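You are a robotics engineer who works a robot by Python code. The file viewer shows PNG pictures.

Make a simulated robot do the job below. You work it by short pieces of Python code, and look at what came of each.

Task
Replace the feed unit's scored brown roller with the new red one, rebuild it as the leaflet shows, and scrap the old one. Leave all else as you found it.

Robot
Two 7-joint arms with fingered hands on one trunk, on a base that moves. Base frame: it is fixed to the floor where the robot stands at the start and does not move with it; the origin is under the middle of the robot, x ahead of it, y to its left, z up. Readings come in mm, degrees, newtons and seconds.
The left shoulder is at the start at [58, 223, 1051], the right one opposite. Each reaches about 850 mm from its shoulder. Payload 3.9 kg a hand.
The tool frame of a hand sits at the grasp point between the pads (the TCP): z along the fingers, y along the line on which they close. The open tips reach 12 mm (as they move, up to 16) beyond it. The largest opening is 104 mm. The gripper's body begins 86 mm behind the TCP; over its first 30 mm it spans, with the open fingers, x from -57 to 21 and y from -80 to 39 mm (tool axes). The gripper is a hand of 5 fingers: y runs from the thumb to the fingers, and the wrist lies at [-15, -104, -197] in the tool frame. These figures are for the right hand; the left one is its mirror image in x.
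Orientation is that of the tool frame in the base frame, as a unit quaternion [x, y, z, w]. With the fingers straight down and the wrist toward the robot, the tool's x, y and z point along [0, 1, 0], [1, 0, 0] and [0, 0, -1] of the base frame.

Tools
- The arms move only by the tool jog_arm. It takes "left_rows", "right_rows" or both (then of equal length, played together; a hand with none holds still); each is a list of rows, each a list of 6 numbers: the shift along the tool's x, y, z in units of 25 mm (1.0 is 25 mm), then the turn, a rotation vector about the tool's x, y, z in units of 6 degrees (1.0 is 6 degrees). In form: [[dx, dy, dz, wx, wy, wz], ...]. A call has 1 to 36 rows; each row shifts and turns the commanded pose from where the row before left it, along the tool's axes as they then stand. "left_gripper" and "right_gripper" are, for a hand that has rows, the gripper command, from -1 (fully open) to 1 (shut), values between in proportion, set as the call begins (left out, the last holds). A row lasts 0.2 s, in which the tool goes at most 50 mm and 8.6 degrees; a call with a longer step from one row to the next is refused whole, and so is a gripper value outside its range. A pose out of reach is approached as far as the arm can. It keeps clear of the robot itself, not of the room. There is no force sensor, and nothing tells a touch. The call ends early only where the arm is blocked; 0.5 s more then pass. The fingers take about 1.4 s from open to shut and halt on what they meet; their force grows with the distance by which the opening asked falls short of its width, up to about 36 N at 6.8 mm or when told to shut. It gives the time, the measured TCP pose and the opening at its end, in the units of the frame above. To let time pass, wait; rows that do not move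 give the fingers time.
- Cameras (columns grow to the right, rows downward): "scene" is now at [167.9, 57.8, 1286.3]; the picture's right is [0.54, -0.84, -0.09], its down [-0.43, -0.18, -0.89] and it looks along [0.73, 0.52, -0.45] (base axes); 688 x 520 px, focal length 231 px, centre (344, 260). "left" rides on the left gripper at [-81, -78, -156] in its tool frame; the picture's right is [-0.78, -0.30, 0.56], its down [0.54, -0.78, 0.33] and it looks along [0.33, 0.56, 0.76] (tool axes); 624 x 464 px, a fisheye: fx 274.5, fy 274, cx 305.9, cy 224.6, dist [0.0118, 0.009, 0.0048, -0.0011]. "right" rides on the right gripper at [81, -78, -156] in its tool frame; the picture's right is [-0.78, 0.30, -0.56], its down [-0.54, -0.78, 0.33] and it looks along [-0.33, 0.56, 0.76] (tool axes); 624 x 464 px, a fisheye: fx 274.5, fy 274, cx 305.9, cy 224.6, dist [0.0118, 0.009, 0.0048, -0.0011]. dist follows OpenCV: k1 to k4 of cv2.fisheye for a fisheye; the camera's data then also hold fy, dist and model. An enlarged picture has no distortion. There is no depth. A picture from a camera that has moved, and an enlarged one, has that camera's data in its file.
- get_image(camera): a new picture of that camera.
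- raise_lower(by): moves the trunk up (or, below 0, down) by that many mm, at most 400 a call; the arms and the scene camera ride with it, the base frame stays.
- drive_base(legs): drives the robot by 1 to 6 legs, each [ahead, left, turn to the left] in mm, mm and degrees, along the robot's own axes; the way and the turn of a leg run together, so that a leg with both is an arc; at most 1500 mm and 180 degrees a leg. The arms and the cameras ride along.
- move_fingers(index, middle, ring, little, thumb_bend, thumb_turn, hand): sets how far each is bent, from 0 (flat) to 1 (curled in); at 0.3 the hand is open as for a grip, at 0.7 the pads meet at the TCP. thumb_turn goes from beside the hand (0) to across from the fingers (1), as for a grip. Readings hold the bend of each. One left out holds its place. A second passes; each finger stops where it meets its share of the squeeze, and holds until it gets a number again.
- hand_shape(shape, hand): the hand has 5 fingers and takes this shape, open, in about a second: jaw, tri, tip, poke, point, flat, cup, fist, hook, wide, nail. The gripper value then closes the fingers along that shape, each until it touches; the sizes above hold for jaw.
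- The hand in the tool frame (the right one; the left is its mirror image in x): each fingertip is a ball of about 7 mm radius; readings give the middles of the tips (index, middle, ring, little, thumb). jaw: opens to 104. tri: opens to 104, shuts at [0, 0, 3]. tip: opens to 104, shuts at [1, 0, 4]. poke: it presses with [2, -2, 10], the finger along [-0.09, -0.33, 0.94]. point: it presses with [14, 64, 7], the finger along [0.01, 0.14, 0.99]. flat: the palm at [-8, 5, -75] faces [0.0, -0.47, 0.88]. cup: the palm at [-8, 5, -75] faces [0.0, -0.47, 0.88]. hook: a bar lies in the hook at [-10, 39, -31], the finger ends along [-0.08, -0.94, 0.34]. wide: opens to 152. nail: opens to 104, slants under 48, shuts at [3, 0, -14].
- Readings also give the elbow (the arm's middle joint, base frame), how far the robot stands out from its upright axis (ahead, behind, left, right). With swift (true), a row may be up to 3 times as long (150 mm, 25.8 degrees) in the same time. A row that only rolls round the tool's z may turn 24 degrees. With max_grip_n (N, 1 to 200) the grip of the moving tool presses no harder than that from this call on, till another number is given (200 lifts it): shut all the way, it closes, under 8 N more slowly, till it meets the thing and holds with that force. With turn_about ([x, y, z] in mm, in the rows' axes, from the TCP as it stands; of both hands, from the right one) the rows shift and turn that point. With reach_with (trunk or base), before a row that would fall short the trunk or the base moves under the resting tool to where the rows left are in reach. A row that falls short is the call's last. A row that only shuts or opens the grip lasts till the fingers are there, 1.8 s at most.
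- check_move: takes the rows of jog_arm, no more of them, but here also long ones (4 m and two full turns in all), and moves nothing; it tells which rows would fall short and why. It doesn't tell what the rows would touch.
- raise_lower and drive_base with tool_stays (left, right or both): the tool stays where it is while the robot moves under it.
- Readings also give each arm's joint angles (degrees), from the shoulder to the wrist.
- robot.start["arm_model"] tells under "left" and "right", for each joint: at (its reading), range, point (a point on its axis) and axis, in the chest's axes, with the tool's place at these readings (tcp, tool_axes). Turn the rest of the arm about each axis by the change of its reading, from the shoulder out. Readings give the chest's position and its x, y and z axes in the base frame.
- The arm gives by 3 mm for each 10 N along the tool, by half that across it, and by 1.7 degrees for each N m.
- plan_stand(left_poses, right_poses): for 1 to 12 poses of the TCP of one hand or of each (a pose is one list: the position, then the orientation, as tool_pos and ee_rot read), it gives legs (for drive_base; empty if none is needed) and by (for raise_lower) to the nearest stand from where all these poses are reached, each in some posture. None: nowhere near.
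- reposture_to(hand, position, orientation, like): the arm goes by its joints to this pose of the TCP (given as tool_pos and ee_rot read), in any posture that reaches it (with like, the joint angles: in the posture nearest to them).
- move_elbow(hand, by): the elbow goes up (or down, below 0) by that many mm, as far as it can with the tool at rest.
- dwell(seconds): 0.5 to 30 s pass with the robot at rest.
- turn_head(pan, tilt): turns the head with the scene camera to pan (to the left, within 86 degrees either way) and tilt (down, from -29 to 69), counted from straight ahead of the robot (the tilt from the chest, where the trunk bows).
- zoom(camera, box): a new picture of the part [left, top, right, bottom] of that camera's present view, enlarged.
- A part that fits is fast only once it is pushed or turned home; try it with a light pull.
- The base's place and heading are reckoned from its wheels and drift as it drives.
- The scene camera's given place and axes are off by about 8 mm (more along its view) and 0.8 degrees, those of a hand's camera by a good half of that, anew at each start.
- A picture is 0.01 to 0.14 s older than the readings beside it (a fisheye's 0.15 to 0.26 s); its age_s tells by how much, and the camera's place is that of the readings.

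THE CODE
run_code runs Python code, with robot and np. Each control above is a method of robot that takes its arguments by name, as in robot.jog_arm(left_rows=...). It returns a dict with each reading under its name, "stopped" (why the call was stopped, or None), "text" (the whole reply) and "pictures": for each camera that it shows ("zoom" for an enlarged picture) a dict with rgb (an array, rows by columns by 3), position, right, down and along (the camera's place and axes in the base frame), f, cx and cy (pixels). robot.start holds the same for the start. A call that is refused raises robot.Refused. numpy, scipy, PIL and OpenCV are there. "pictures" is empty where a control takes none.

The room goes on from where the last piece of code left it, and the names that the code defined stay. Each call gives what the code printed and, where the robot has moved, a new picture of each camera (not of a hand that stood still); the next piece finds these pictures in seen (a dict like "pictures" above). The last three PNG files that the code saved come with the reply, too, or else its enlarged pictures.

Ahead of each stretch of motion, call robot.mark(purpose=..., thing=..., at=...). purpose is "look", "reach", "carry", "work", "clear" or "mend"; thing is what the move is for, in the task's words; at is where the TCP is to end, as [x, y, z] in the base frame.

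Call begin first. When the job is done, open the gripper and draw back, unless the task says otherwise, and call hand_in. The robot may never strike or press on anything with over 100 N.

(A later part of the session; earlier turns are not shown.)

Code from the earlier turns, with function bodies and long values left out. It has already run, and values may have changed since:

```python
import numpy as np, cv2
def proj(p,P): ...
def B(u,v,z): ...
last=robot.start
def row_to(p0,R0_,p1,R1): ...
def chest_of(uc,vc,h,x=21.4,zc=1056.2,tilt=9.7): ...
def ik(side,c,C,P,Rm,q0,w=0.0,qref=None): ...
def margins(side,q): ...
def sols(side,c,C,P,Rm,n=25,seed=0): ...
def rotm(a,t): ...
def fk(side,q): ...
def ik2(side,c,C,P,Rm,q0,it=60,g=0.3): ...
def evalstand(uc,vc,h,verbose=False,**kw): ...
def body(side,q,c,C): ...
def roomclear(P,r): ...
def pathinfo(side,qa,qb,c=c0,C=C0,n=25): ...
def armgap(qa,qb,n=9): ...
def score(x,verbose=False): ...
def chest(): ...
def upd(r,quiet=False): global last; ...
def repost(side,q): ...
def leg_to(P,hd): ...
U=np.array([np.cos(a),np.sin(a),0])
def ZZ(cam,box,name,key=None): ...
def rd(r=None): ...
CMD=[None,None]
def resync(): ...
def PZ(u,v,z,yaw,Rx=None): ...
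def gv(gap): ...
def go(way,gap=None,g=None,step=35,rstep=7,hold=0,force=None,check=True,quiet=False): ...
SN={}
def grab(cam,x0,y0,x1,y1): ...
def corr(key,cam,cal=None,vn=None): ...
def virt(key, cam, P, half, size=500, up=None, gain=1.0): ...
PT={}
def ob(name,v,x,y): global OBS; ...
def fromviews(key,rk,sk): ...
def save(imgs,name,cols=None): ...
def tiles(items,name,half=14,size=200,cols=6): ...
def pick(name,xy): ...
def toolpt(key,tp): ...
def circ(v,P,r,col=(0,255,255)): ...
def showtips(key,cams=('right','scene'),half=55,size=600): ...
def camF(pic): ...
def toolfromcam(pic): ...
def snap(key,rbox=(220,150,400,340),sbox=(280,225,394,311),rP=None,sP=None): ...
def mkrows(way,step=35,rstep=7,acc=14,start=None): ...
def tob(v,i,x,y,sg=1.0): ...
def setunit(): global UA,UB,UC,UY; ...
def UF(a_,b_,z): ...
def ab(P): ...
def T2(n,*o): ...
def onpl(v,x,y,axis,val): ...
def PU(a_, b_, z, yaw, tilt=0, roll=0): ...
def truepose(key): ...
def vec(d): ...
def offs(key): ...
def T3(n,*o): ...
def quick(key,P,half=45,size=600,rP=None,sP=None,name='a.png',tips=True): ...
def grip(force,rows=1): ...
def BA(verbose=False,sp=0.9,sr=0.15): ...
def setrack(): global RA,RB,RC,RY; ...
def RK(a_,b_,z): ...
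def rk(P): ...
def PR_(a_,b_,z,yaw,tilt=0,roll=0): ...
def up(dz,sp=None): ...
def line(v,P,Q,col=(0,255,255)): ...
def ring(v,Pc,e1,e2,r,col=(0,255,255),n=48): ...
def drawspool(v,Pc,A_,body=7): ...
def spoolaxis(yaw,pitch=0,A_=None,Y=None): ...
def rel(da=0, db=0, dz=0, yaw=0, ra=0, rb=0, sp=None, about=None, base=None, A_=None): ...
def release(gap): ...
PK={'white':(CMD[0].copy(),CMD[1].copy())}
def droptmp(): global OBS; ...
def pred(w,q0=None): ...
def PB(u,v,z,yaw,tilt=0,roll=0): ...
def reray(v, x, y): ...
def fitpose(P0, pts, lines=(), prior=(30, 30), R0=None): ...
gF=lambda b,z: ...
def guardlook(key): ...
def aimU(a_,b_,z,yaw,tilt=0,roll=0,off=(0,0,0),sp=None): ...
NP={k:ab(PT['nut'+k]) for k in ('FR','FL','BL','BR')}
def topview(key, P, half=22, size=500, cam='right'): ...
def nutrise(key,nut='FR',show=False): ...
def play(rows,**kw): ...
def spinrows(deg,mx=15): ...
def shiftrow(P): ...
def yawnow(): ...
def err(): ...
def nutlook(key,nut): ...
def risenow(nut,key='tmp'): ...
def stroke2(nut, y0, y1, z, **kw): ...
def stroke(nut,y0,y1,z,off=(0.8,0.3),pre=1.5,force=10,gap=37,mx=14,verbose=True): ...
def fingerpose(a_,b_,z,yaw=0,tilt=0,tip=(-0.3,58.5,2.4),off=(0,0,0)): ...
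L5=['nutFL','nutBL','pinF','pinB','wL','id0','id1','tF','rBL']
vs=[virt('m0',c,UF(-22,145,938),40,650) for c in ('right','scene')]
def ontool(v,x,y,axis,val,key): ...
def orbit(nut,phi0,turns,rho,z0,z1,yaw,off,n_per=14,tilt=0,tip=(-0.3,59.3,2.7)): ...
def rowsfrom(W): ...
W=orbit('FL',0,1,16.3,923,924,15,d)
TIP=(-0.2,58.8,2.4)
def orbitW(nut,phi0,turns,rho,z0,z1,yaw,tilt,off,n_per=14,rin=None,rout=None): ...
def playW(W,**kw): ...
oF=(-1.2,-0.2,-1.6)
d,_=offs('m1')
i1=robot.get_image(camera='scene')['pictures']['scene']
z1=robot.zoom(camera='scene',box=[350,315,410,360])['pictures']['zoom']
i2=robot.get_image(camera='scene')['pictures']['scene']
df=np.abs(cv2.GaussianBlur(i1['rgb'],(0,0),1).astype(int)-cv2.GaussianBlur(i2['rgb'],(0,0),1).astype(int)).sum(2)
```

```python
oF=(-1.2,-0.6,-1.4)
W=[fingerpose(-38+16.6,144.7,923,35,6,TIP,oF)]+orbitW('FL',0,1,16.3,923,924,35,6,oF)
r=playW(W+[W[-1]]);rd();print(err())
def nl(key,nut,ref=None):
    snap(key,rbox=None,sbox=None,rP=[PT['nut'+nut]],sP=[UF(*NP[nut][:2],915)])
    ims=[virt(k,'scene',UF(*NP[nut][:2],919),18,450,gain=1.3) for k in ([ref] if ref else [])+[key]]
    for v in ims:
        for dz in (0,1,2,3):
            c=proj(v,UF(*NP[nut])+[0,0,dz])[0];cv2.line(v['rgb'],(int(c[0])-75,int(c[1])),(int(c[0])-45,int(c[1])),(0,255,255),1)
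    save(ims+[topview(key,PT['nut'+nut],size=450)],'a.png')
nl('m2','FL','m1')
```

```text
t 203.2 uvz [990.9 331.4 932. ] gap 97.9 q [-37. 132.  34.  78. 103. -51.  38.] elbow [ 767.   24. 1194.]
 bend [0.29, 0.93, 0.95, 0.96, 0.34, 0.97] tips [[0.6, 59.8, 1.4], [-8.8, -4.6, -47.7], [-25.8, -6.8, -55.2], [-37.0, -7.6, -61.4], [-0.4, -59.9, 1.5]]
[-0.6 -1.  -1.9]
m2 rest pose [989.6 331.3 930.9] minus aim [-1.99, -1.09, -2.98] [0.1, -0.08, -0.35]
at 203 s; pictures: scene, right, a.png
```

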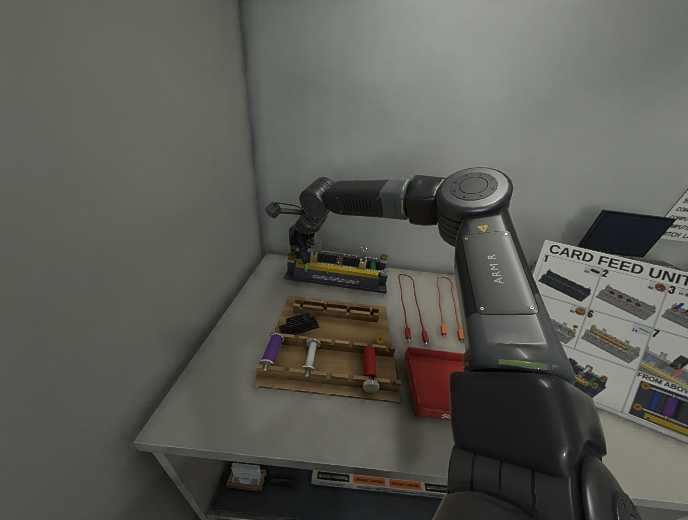

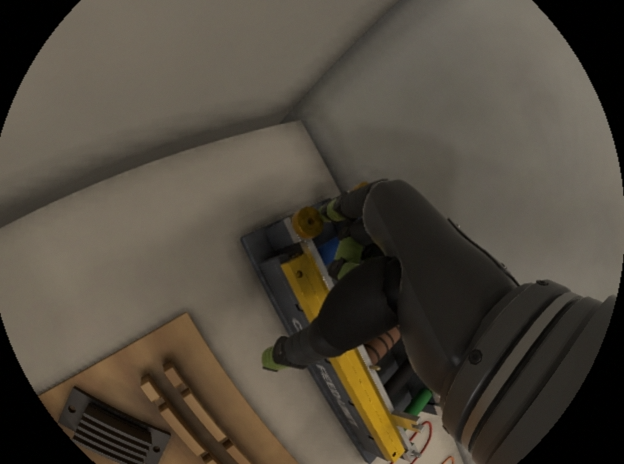

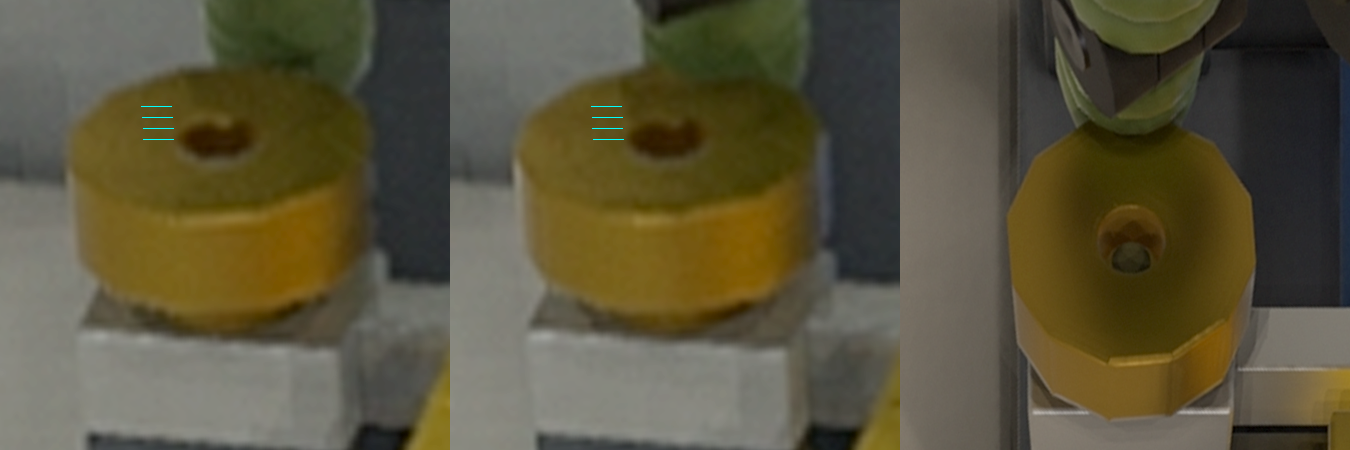

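```python
def NPose(nut,z,yaw,off,roll=0,tilt=0,zc=3.3):
    # pinch centre (tool z=zc) on the nut's axis, at height z-zc
    Rm=PU(0,0,0,yaw,tilt,roll)[1];return (UF(NP[nut][0]-off[0],NP[nut][1]-off[1],z-zc-off[2])-Rm@np.array([0,0,zc]),Rm)
oF=(-1.2,-0.7,-1.7)
pred(NPose('FL',928,0,oF));pred(NPose('FL',928,90,oF))
w0=fingerpose(-38+24,144.7,926,30,4,TIP,oF)
r=go([w0+(10,),NPose('FL',927.6,-2,oF)+(14,)],gap=60,quiet=True)
r=go([],gap=37,hold=1,quiet=True);print(err())
snap('m3',rbox=None,sbox=None,rP=[PT[n] for n in L5],sP=[])
save([topview('m3',PT['nutFL'],half=32,size=500),virt('m3','right',PT['nutFL'],36,500)],'a.png');tiles([(n,'m3','right') for n in L5],'b.png',cols=9,size=150,half=9)
```

```text
pred q [-46. 145.  35.  66.  92. -62.  78.] elbow [ 764.  103. 1195.] 0.0
pred q [-65. 134.  69.  40. 132. -67. -51.] elbow [ 796.   73. 1110.] 0.0
[-2.7  0.6 -2.6]
m3 rest pose [1022.8  364.2  926.8] minus aim [-1.82, 0.06, -2.46] [0.02, 0.19, 0.42]
at 208 s; pictures: scene, right, a.png, b.png
```

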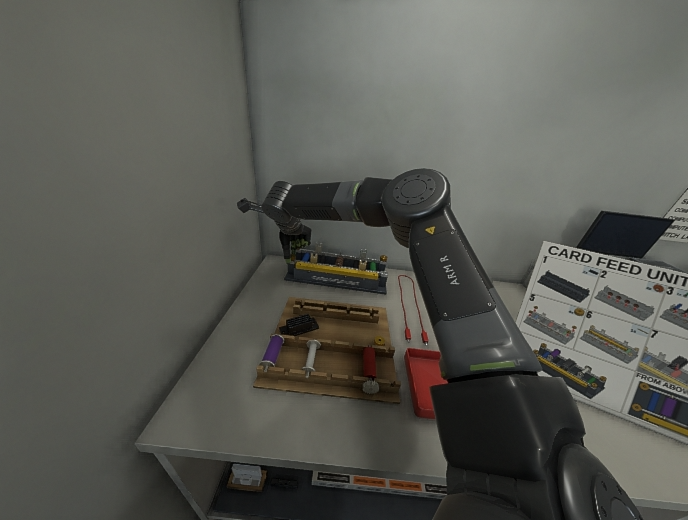

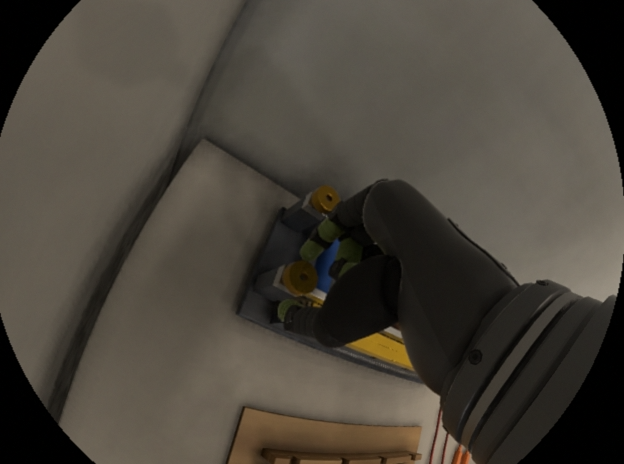

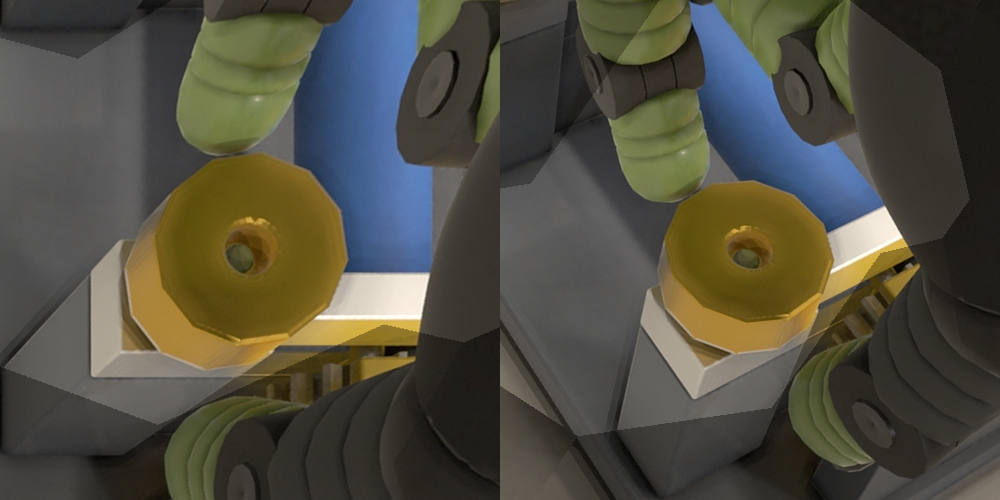

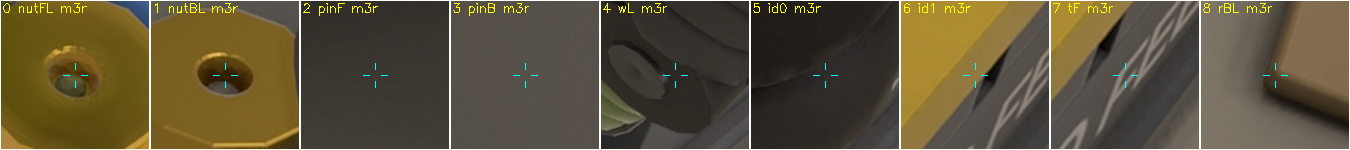

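```python
play([[0]*6],right_gripper=1,max_grip_n=18);print(err(),last['right_finger_gap'])
print(robot.check_move(right_rows=[[float(x) for x in w] for w in spinrows(85,10)])['text'].split('right fingertips')[0])
play(spinrows(85,10)+[[0]*6]);rd();print(err())
nl('m4','FL','m1')
```

```text
[-2.5  0.5 -3. ] 17.8
every row is in reach

t 212.5 uvz [1022.8  362.9  926.2] gap 17.1 q [-63. 130.  68.  49. 127. -61. -40.] elbow [ 798.   52. 1112.]
 bend [0.63, 1.0, 1.0, 1.0, 0.64, 1.0] tips [[0.4, 15.8, 4.0], [-9.1, -2.9, -59.0], [-25.5, -3.9, -64.8], [-37.2, -4.8, -71.2], [-0.3, -16.6, 3.0]]
[-1.7 -1.3 -3.1]
m4 rest pose [1023.1  363.8  927.3] minus aim [-1.48, -0.42, -2.03] [0.22, 0.05, 0.21]
at 212 s; pictures: scene, right, a.png
```

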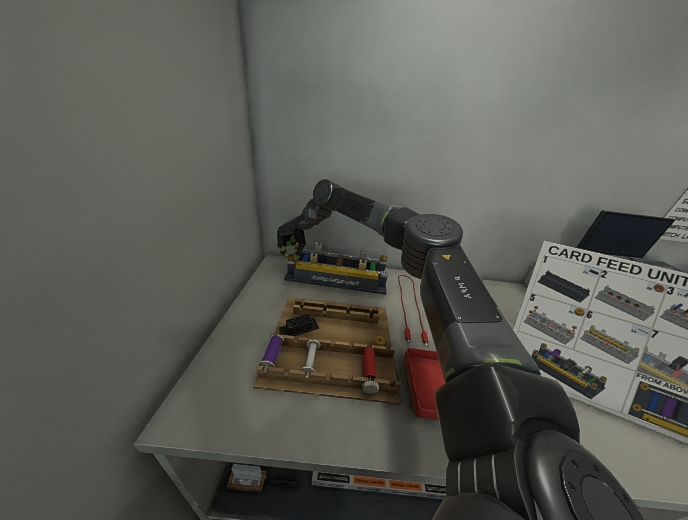

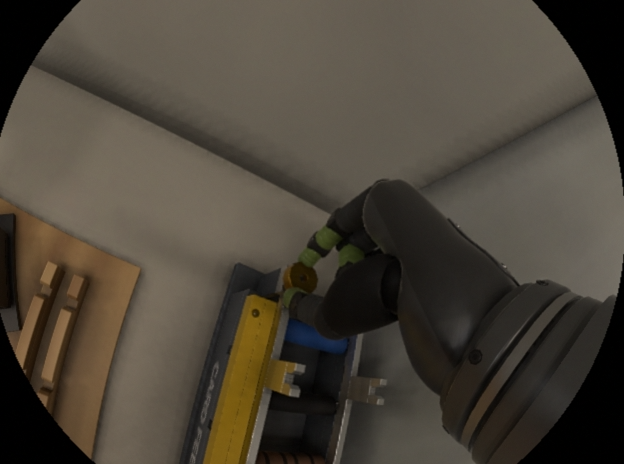

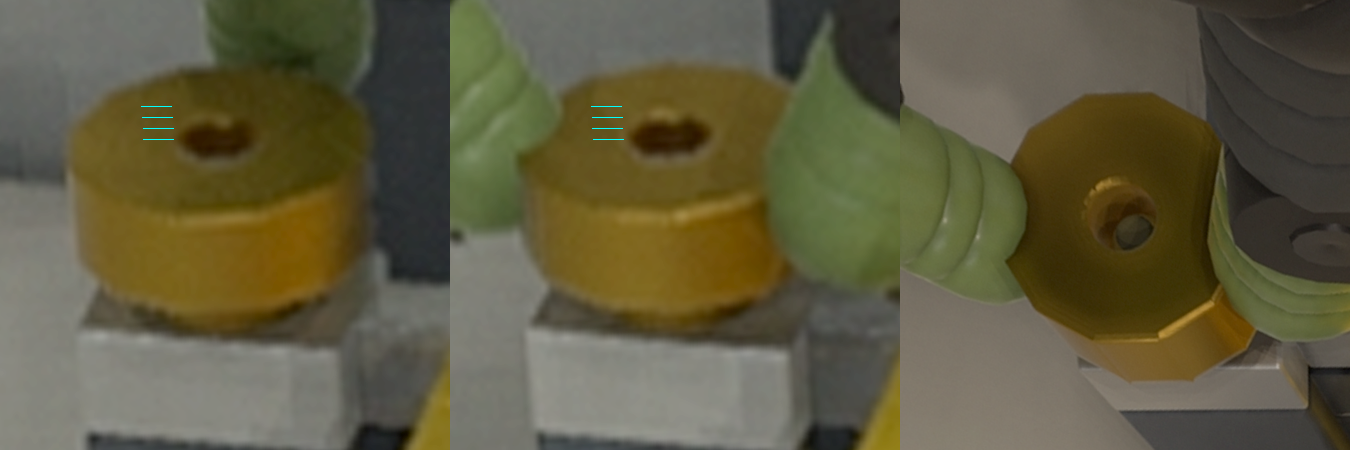

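```python
def fp(nut,rho,phi,z,yaw,tilt,off):
    return fingerpose(NP[nut][0]+rho*np.cos(np.radians(phi)),NP[nut][1]+rho*np.sin(np.radians(phi)),z,yaw,tilt,TIP,off)
play([[0]*6]*2+spinrows(35-yawnow(),16),right_gripper=gv(37))
oF=(-1.5,-0.7,-1.8)
rows,_=mkrows([fp('FL',21,35,923.3,35,6,oF)],step=11)
play([[0]*6]+rows,right_gripper=gv(97))
W=[fp('FL',15.5,35,923.3,35,6,oF)]+orbitW('FL',35,1,15,923.3,924.3,35,6,oF)
r=playW(W+[W[-1]]);rd();print(err())
nl('m5','FL','m4')
```

```text
t 221.9 uvz [987.8 341.4 932.2] gap 98.7 q [-38. 133.  34.  77. 103. -51.  38.] elbow [ 770.   27. 1194.]
 bend [0.29, 0.93, 0.95, 0.96, 0.34, 0.98] tips [[0.9, 60.7, 1.7], [-9.0, -4.5, -47.1], [-24.4, -6.8, -55.5], [-36.7, -7.8, -62.2], [-0.4, -55.8, 3.4]]
[-0.4  0.1 -2.4]
m5 rest pose [987.6 341.5 931.3] minus aim [-0.68, 0.21, -3.32] [0.16, 0.04, -0.05]
at 222 s; pictures: scene, right, a.png
```

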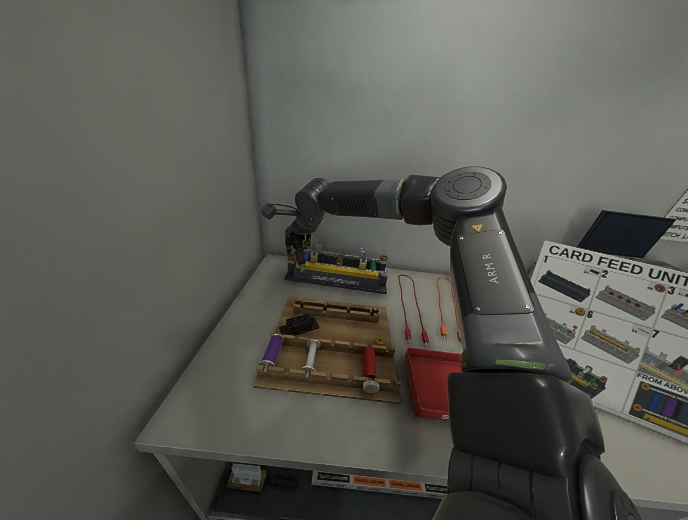

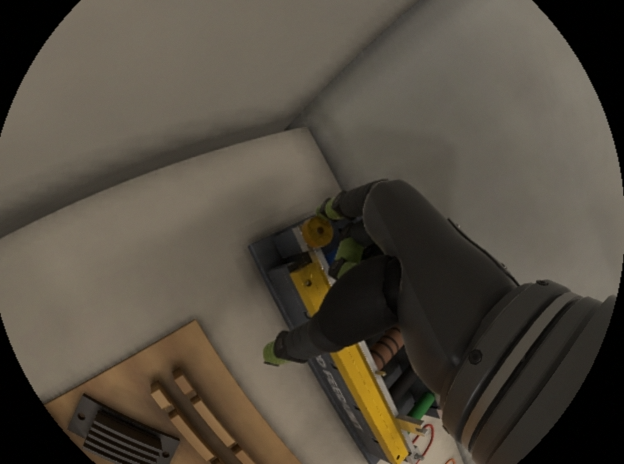

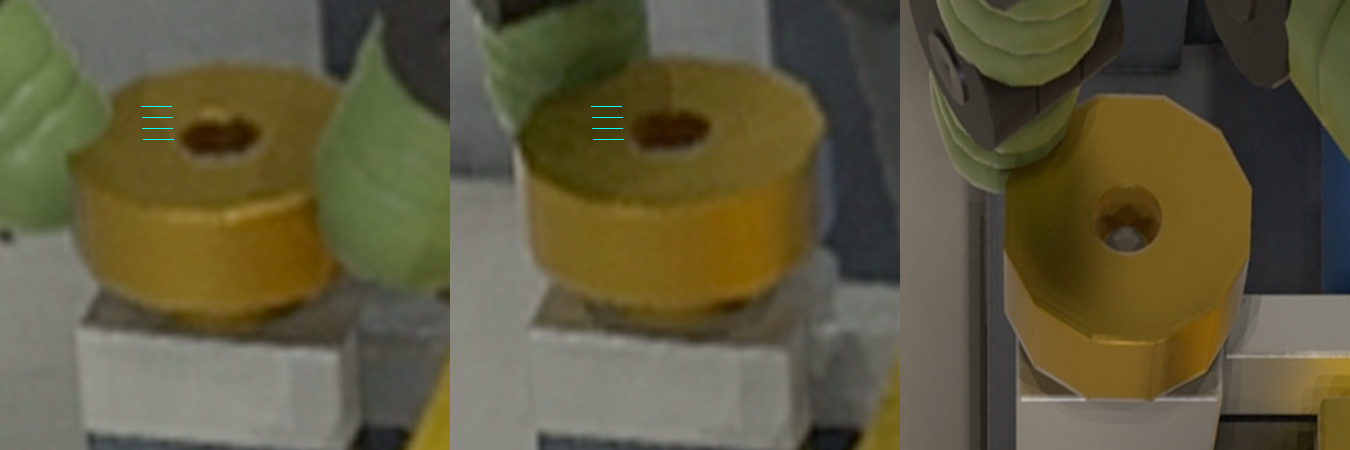

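```python
def orbitE(nut,turns,ry,rx,z0,z1,yaw,tilt,off,n_per=14,ph0=0):
    # ellipse in the hand's level axes; starts on the far side (pad on the rim)
    n=int(round(abs(turns)*n_per));W=[];t=np.radians(yaw)
    for k in range(1,n+1):
        ph=np.radians(ph0+360*turns*k/n);y,x=ry*np.cos(ph),rx*np.sin(ph)
        W.append(fingerpose(NP[nut][0]+y*np.cos(t)-x*np.sin(t),NP[nut][1]+y*np.sin(t)+x*np.cos(t),z0+(z1-z0)*k/n,yaw,tilt,TIP,off))
    return W
W=orbitE('FL',2,14.6,13,924.3,925.5,35,6,oF)
r=playW(W+[W[-1]]);rd();print(err())
nl('m6','FL','m5')
```

```text
t 228.2 uvz [987.1 340.5 932.7] gap 91.9 q [-38. 133.  34.  77. 104. -51.  38.] elbow [ 769.   29. 1195.]
 bend [0.29, 0.93, 0.95, 0.96, 0.34, 0.98] tips [[1.7, 61.3, 0.8], [-9.0, -4.5, -47.1], [-24.4, -6.8, -55.5], [-36.7, -7.8, -62.2], [-0.4, -55.8, 3.4]]
[-0.8 -0.6 -3.1]
m6 rest pose [987.  341.6 932.5] minus aim [-0.93, 0.51, -3.33] [0.09, 0.13, 0.09]
at 228 s; pictures: scene, right, a.png
```

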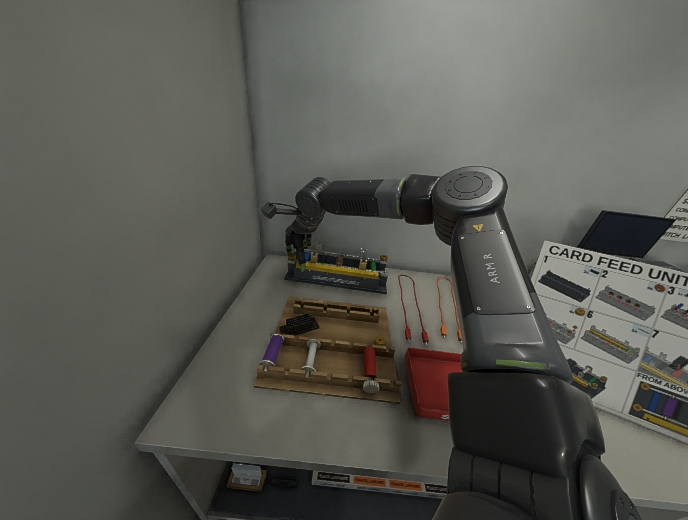

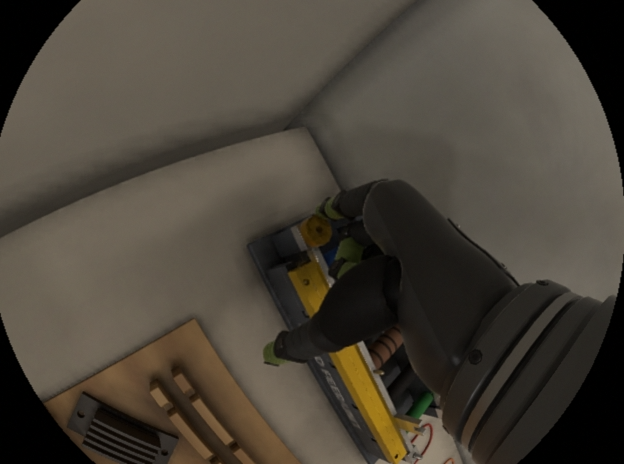

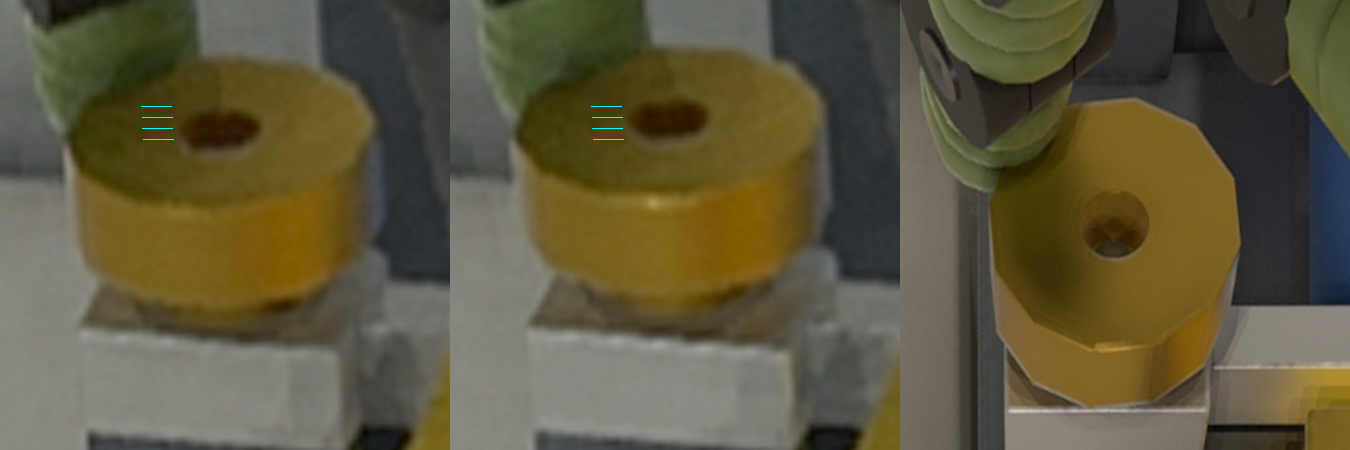

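```python
W=orbitE('FL',2,14.6,13,925.5,926.6,35,6,oF)
r=playW(W+[W[-1]]);rd();print(err())
nl('m7','FL','m6')
```

```text
t 234.6 uvz [986.2 341.1 933.9] gap 99.1 q [-38. 133.  34.  77. 104. -51.  38.] elbow [ 769.   33. 1199.]
 bend [0.28, 0.93, 0.95, 0.96, 0.34, 0.97] tips [[3.0, 60.7, 2.0], [-9.0, -4.5, -47.1], [-24.4, -6.8, -55.5], [-36.7, -7.8, -62.2], [-0.4, -55.8, 3.4]]
[-1.7 -0.  -3. ]
m7 rest pose [985.8 341.4 934.9] minus aim [-2.14, 0.34, -2.03] [0.17, 0.04, 0.07]
at 235 s; pictures: scene, right, a.png
```

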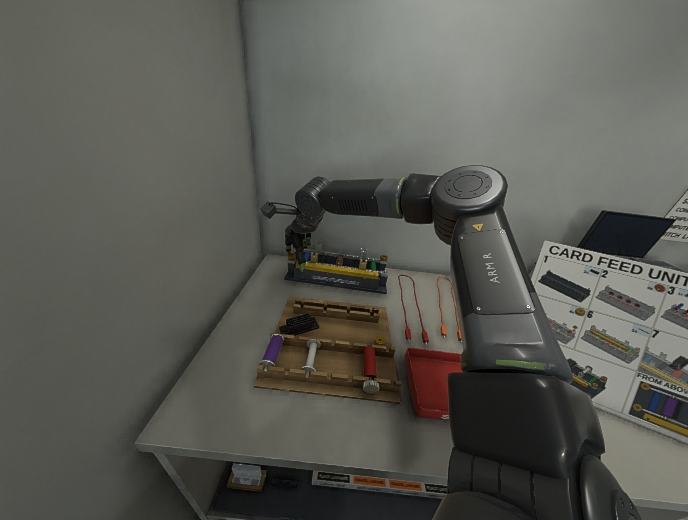

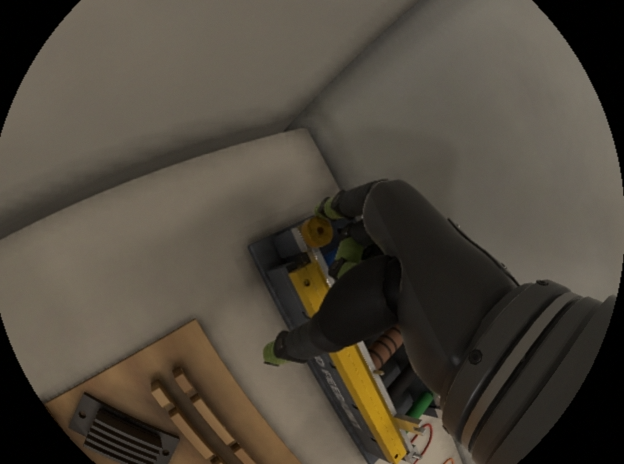

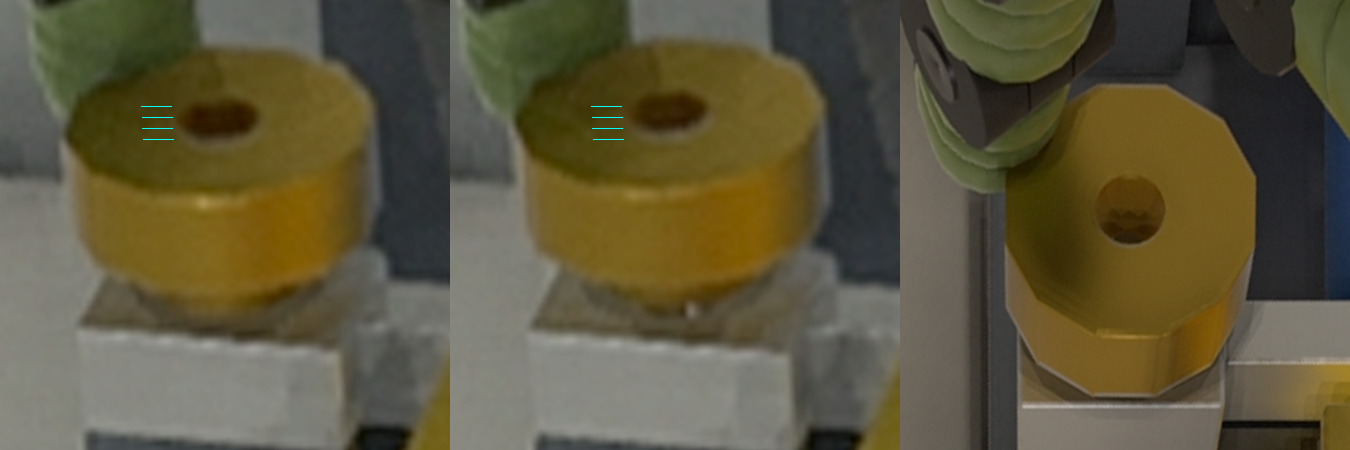

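```python
oP=(-1.9,-0.2,-2.3)
r=go([fp('FL',22,35,927,35,6,oF)+(10,),NPose('FL',929.3,0,oP)+(20,)],gap=38,quiet=True,hold=1)
play([[0]*6],right_gripper=1,max_grip_n=10);print(err(),last['right_finger_gap'])
play(shiftrow(CMD[0]+[0,0,2])+spinrows(83,12)+[[0]*6]);rd();print(err())
nl('m8','FL','m7')
```

```text
[-1.1  0.6 -2.1] 18.1
t 241.2 uvz [1023.8  363.8  931.4] gap 18.4 q [-60. 132.  63.  47. 131. -61. -41.] elbow [ 796.   57. 1119.]
 bend [0.63, 1.0, 1.0, 1.0, 0.62, 1.0] tips [[1.5, 14.5, 3.6], [-7.6, -3.2, -58.0], [-24.7, -5.1, -66.4], [-36.3, -4.8, -71.7], [-0.2, -16.9, 4.3]]
[-1.5  0.1 -2.2]
m8 rest pose [1023.8  364.4  930.4] minus aim [-1.49, 0.76, -3.18] [-0.1, 0.35, 0.27]
at 241 s; pictures: scene, right, a.png
```

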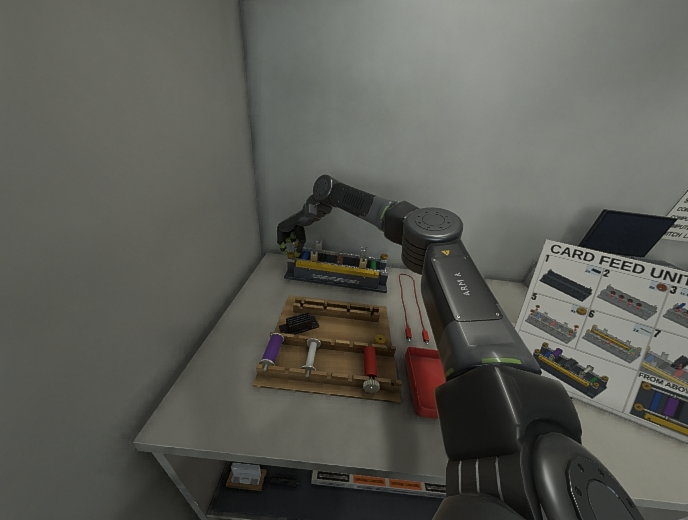

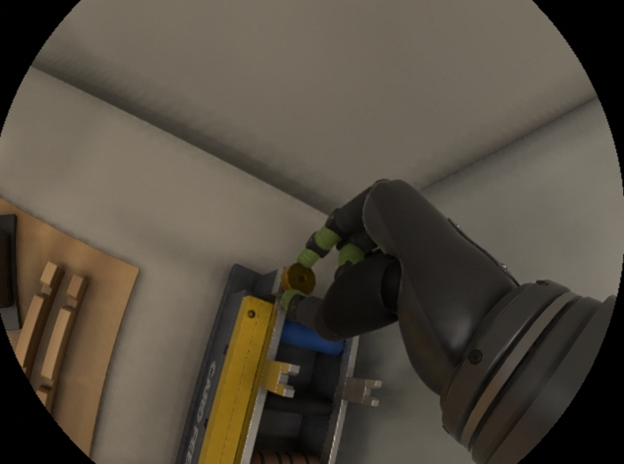

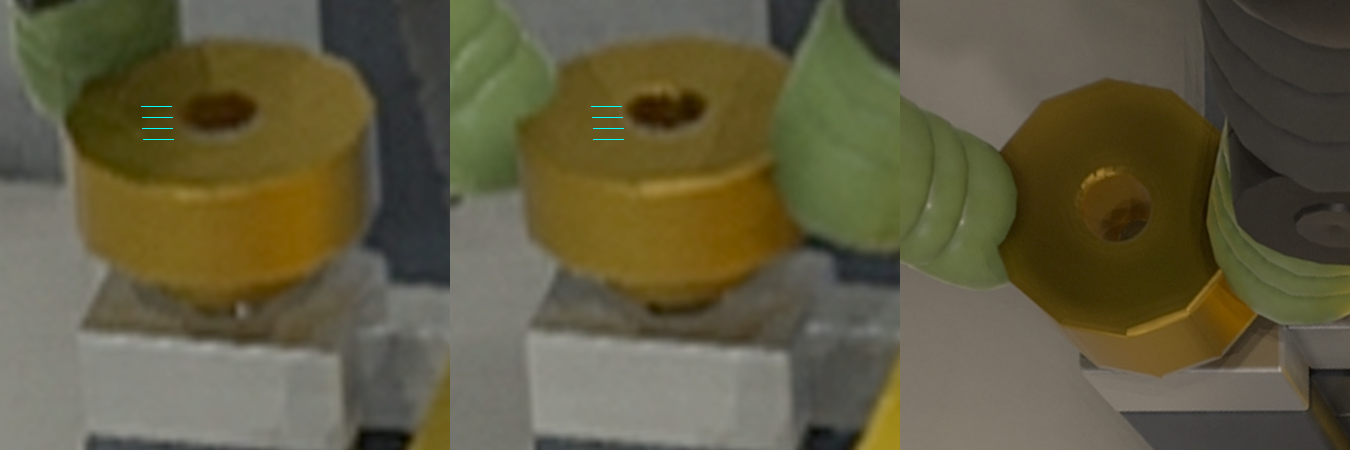

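```python
r=go([up(3,3)],hold=2)
nl('m9','FL','m8')
```

```text
t 241.9 uvz [1024.7  363.   931.6] gap 18.4 q [-60. 132.  63.  47. 131. -61. -41.] elbow [ 793.   60. 1120.]
 bend [0.63, 1.0, 1.0, 1.0, 0.62, 1.0] tips [[1.5, 14.5, 3.6], [-7.6, -3.2, -58.0], [-24.7, -5.1, -66.4], [-36.3, -4.8, -71.7], [-0.5, -17.8, 3.3]]
 err uvz [-0.6, -0.62, -5.0] rot(u,v,z) [-0.38, 0.35, 0.31]
m9 rest pose [1023.3  364.6  931.1] minus aim [-1.98, 0.93, -5.52] [-0.14, 0.42, 0.02]
at 242 s; pictures: scene, a.png
```

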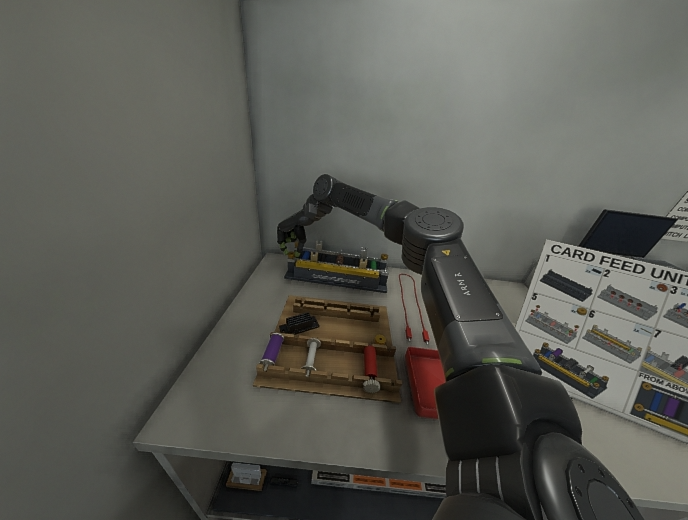

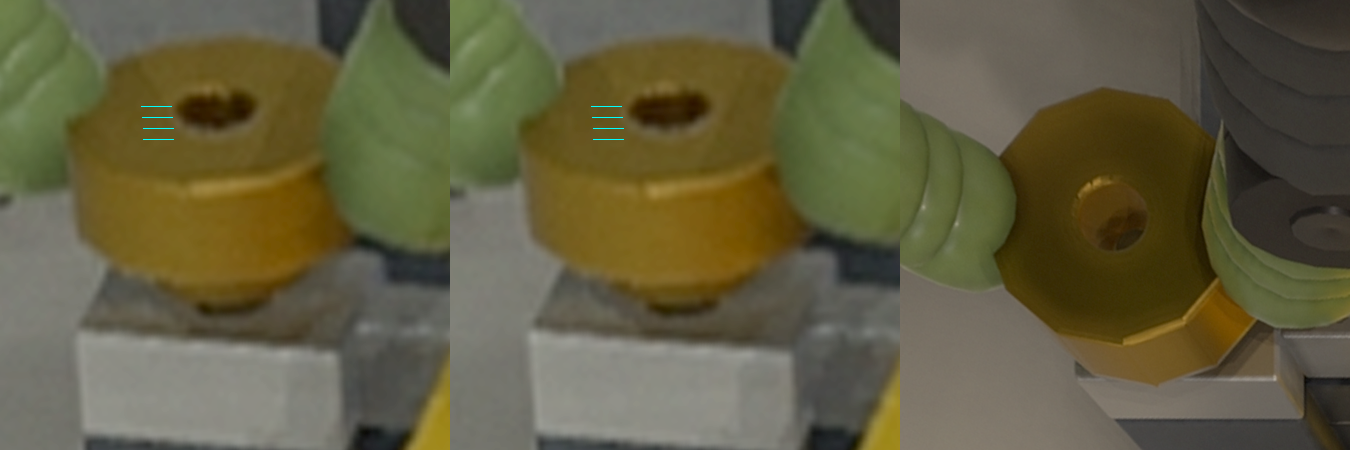

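```python
def pstroke(nut,y0,y1,z,off,pre=2.0,force=10,gap=37,mx=13):
    Pc=NPose(nut,z,0,off)[0]
    play(shiftrow(Pc)+[[0]*6]+spinrows(y0-yawnow(),18),right_gripper=gv(gap))
    play([[0]*6],right_gripper=1,max_grip_n=force);e0=err()
    play(shiftrow(Pc+[0,0,pre])+spinrows(y1-y0,mx)+[[0]*6])
    print('t',last['t'],'err at grip',e0,'after',err(),'gap',last['right_finger_gap'],'tips',last['right_fingertips'][0],last['right_fingertips'][4])
pstroke('FL',-2,84,929.3,(-1.5,0,-2.1),pre=2.5)
nl('m10','FL','m9')
```

```text
t 248.9 err at grip [-0.5  0.5 -2.3] after [-1.   0.2 -1.6] gap 16.5 tips [0.9, 14.6, 4.8] [1.2, -18.6, 3.2]
m10 rest pose [1024.7  364.5  932.2] minus aim [-0.14, 1.02, -1.7] [0.11, 0.08, 0.14]
at 249 s; pictures: scene, a.png
```

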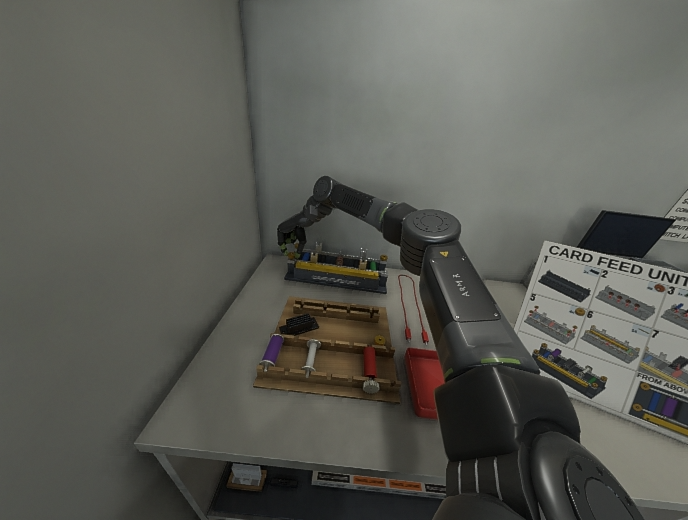

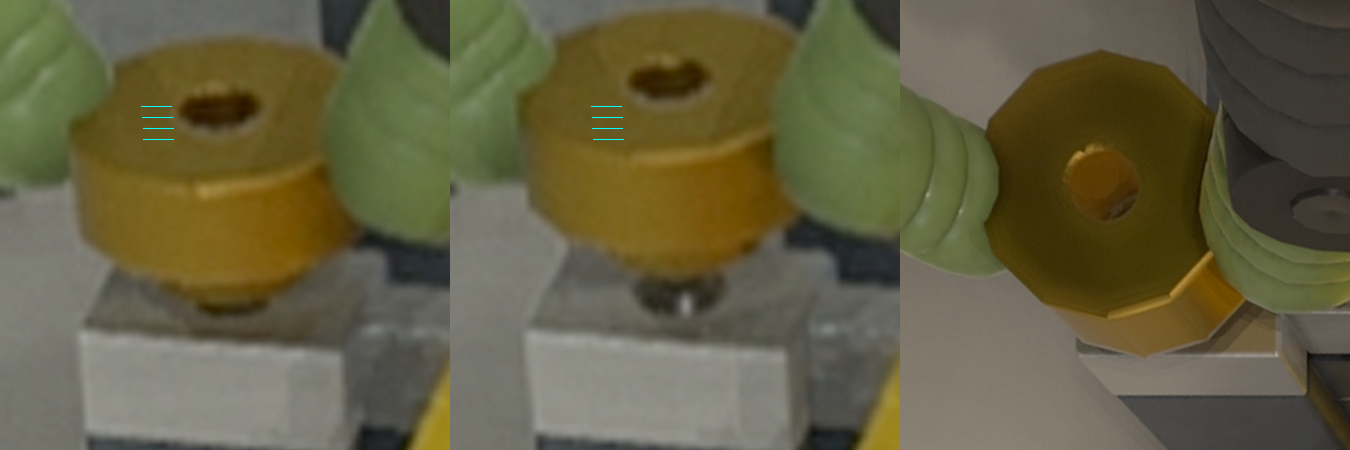

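```python
robot.mark(purpose='carry',thing='front left nut',at=list(RK(68,-25,869)))
pred(PR_(68,-25,869,88))
r=go([up(11,6),up(30,20),PR_(190,40,955,86),PR_(68,-25,910,88),PR_(68,-25,879,88)+(18,)],hold=1)
if r:
    r=go([PR_(68,-25,869-err()[2]*0.8,88)+(4,)],hold=2)
    vs=quick('m11',RK(68,-25,866),half=35)
```

```text
pred q [-15.  70.  40. 126.  92. -77. -15.] elbow [ 693. -183.  952.] 0.0
t 253.1 uvz [784.  181.8 878. ] gap 16.8 q [-34.  75.  56. 126.  97. -70. -15.] elbow [ 692. -195.  998.]
 bend [0.63, 1.0, 1.0, 1.0, 0.62, 1.0] tips [[0.9, 14.6, 4.8], [-8.2, -1.9, -59.4], [-24.8, -3.9, -64.6], [-37.0, -6.4, -69.6], [2.0, -17.7, 3.2]]
 err uvz [-0.85, -1.08, -1.0] rot(u,v,z) [0.11, -0.02, 0.19]
t 254.2 uvz [784.2 180.6 870.7] gap 16.8 q [-35.  75.  55. 126.  96. -68. -16.] elbow [ 691. -195.  993.]
 bend [0.63, 1.0, 1.0, 1.0, 0.62, 1.0] tips [[0.9, 14.6, 4.8], [-8.2, -1.9, -59.4], [-24.8, -3.9, -64.6], [-37.0, -6.4, -69.6], [2.0, -17.7, 3.2]]
 err uvz [-0.67, -2.23, 0.9] rot(u,v,z) [0.22, -0.05, 0.19]
m11 rest pose [783.9 180.8 869.9] minus aim [-0.96, -2.08, 0.09] [0.12, 0.04, -0.1]
at 254 s; pictures: scene, right, a.png
```

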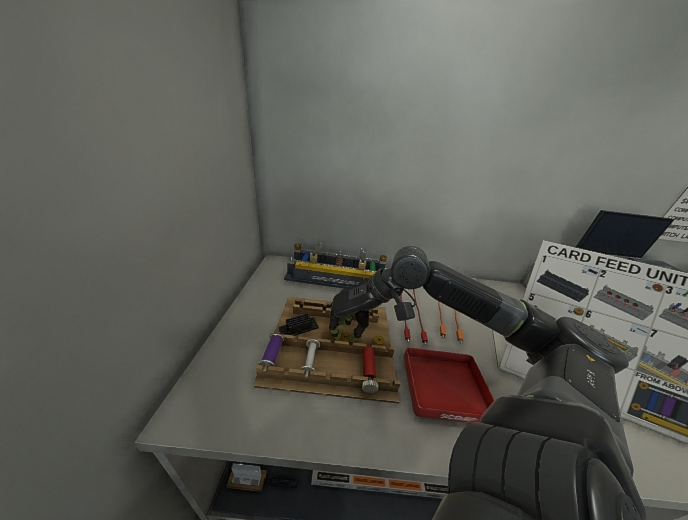

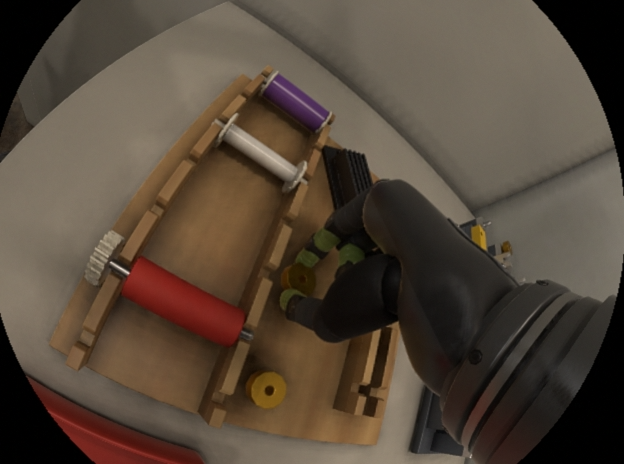

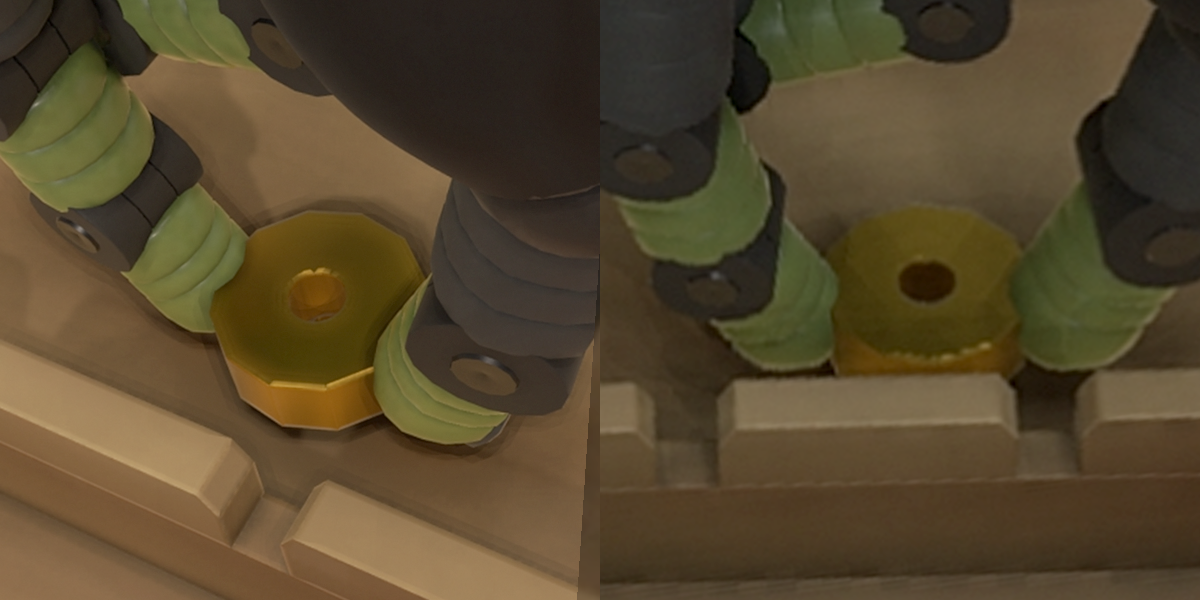

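```python
PK['FL']=(CMD[0].copy(),CMD[1].copy())
robot.mark(purpose='clear',thing='front left nut',at=list(CMD[0]+[0,0,40]))
play([[0]*6]*3,right_gripper=gv(38))
HANDP=np.array([(-58,30,-38),(8,52,-33),(-8,52,-33),(8,43,-11),(-8,43,-11),(-18,45,-50),(-35,42,-48),(12,-48,-15),(-12,-48,-15),(-58,-40,-110),(-58,30,-100),(0,36,3)],float)
def wallgap(w):return round(1146-((w[0]+(w[1]@HANDP.T).T)@U).max(),1)
for yw in (15,30,60,90,110):print(yw,wallgap(NPose('BR',926,yw,(0,0,0),roll=-25)),wallgap(NPose('BL',926,yw,(0,0,0),roll=-35)))
robot.mark(purpose='reach',thing='back right nut',at=list(UF(38,-144.7,925)))
r=go([up(22,20),up(55),NPose('BR',975,22,(15,0,0),roll=-25),NPose('BR',945,20,(0,0,0),roll=-25)+(14,)],hold=2)
L6=['nutBL','nutBR','pinF','pinB','wR','wL','tF','tT','rBR']
if r:
    snap('b0',rbox=None,sbox=None,rP=[PT[n] for n in L6],sP=[UF(38,-145,925)])
    save([virt('b0',c,UF(38,-145,935),45,500) for c in ('right','scene')],'a.png');tiles([(n,'b0','right') for n in L6],'b.png',cols=9,size=150,half=9)
```

```text
15 11.6 -1.0
30 17.9 7.1
60 14.9 10.6
90 24.2 21.6
110 36.0 33.0
t 259.9 uvz [1083.5   72.9  943.8] gap 40.0 q [-41. 101.  57.  83.  57. -77.  27.] elbow [ 760. -113. 1092.]
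 bend [0.55, 0.93, 0.95, 0.96, 0.55, 1.0] tips [[-0.3, 26.6, 4.0], [-8.2, -4.2, -48.5], [-25.6, -6.3, -56.5], [-37.3, -8.3, -62.0], [0.0, -26.7, 2.6]]
 err uvz [-1.41, 0.78, -0.89] rot(u,v,z) [-0.13, 0.17, 0.58]
b0 rest pose [1084.2   74.6  943.5] minus aim [-0.67, 2.46, -1.18] [0.1, 0.04, 0.43]
at 260 s; pictures: scene, right, a.png, b.png
```

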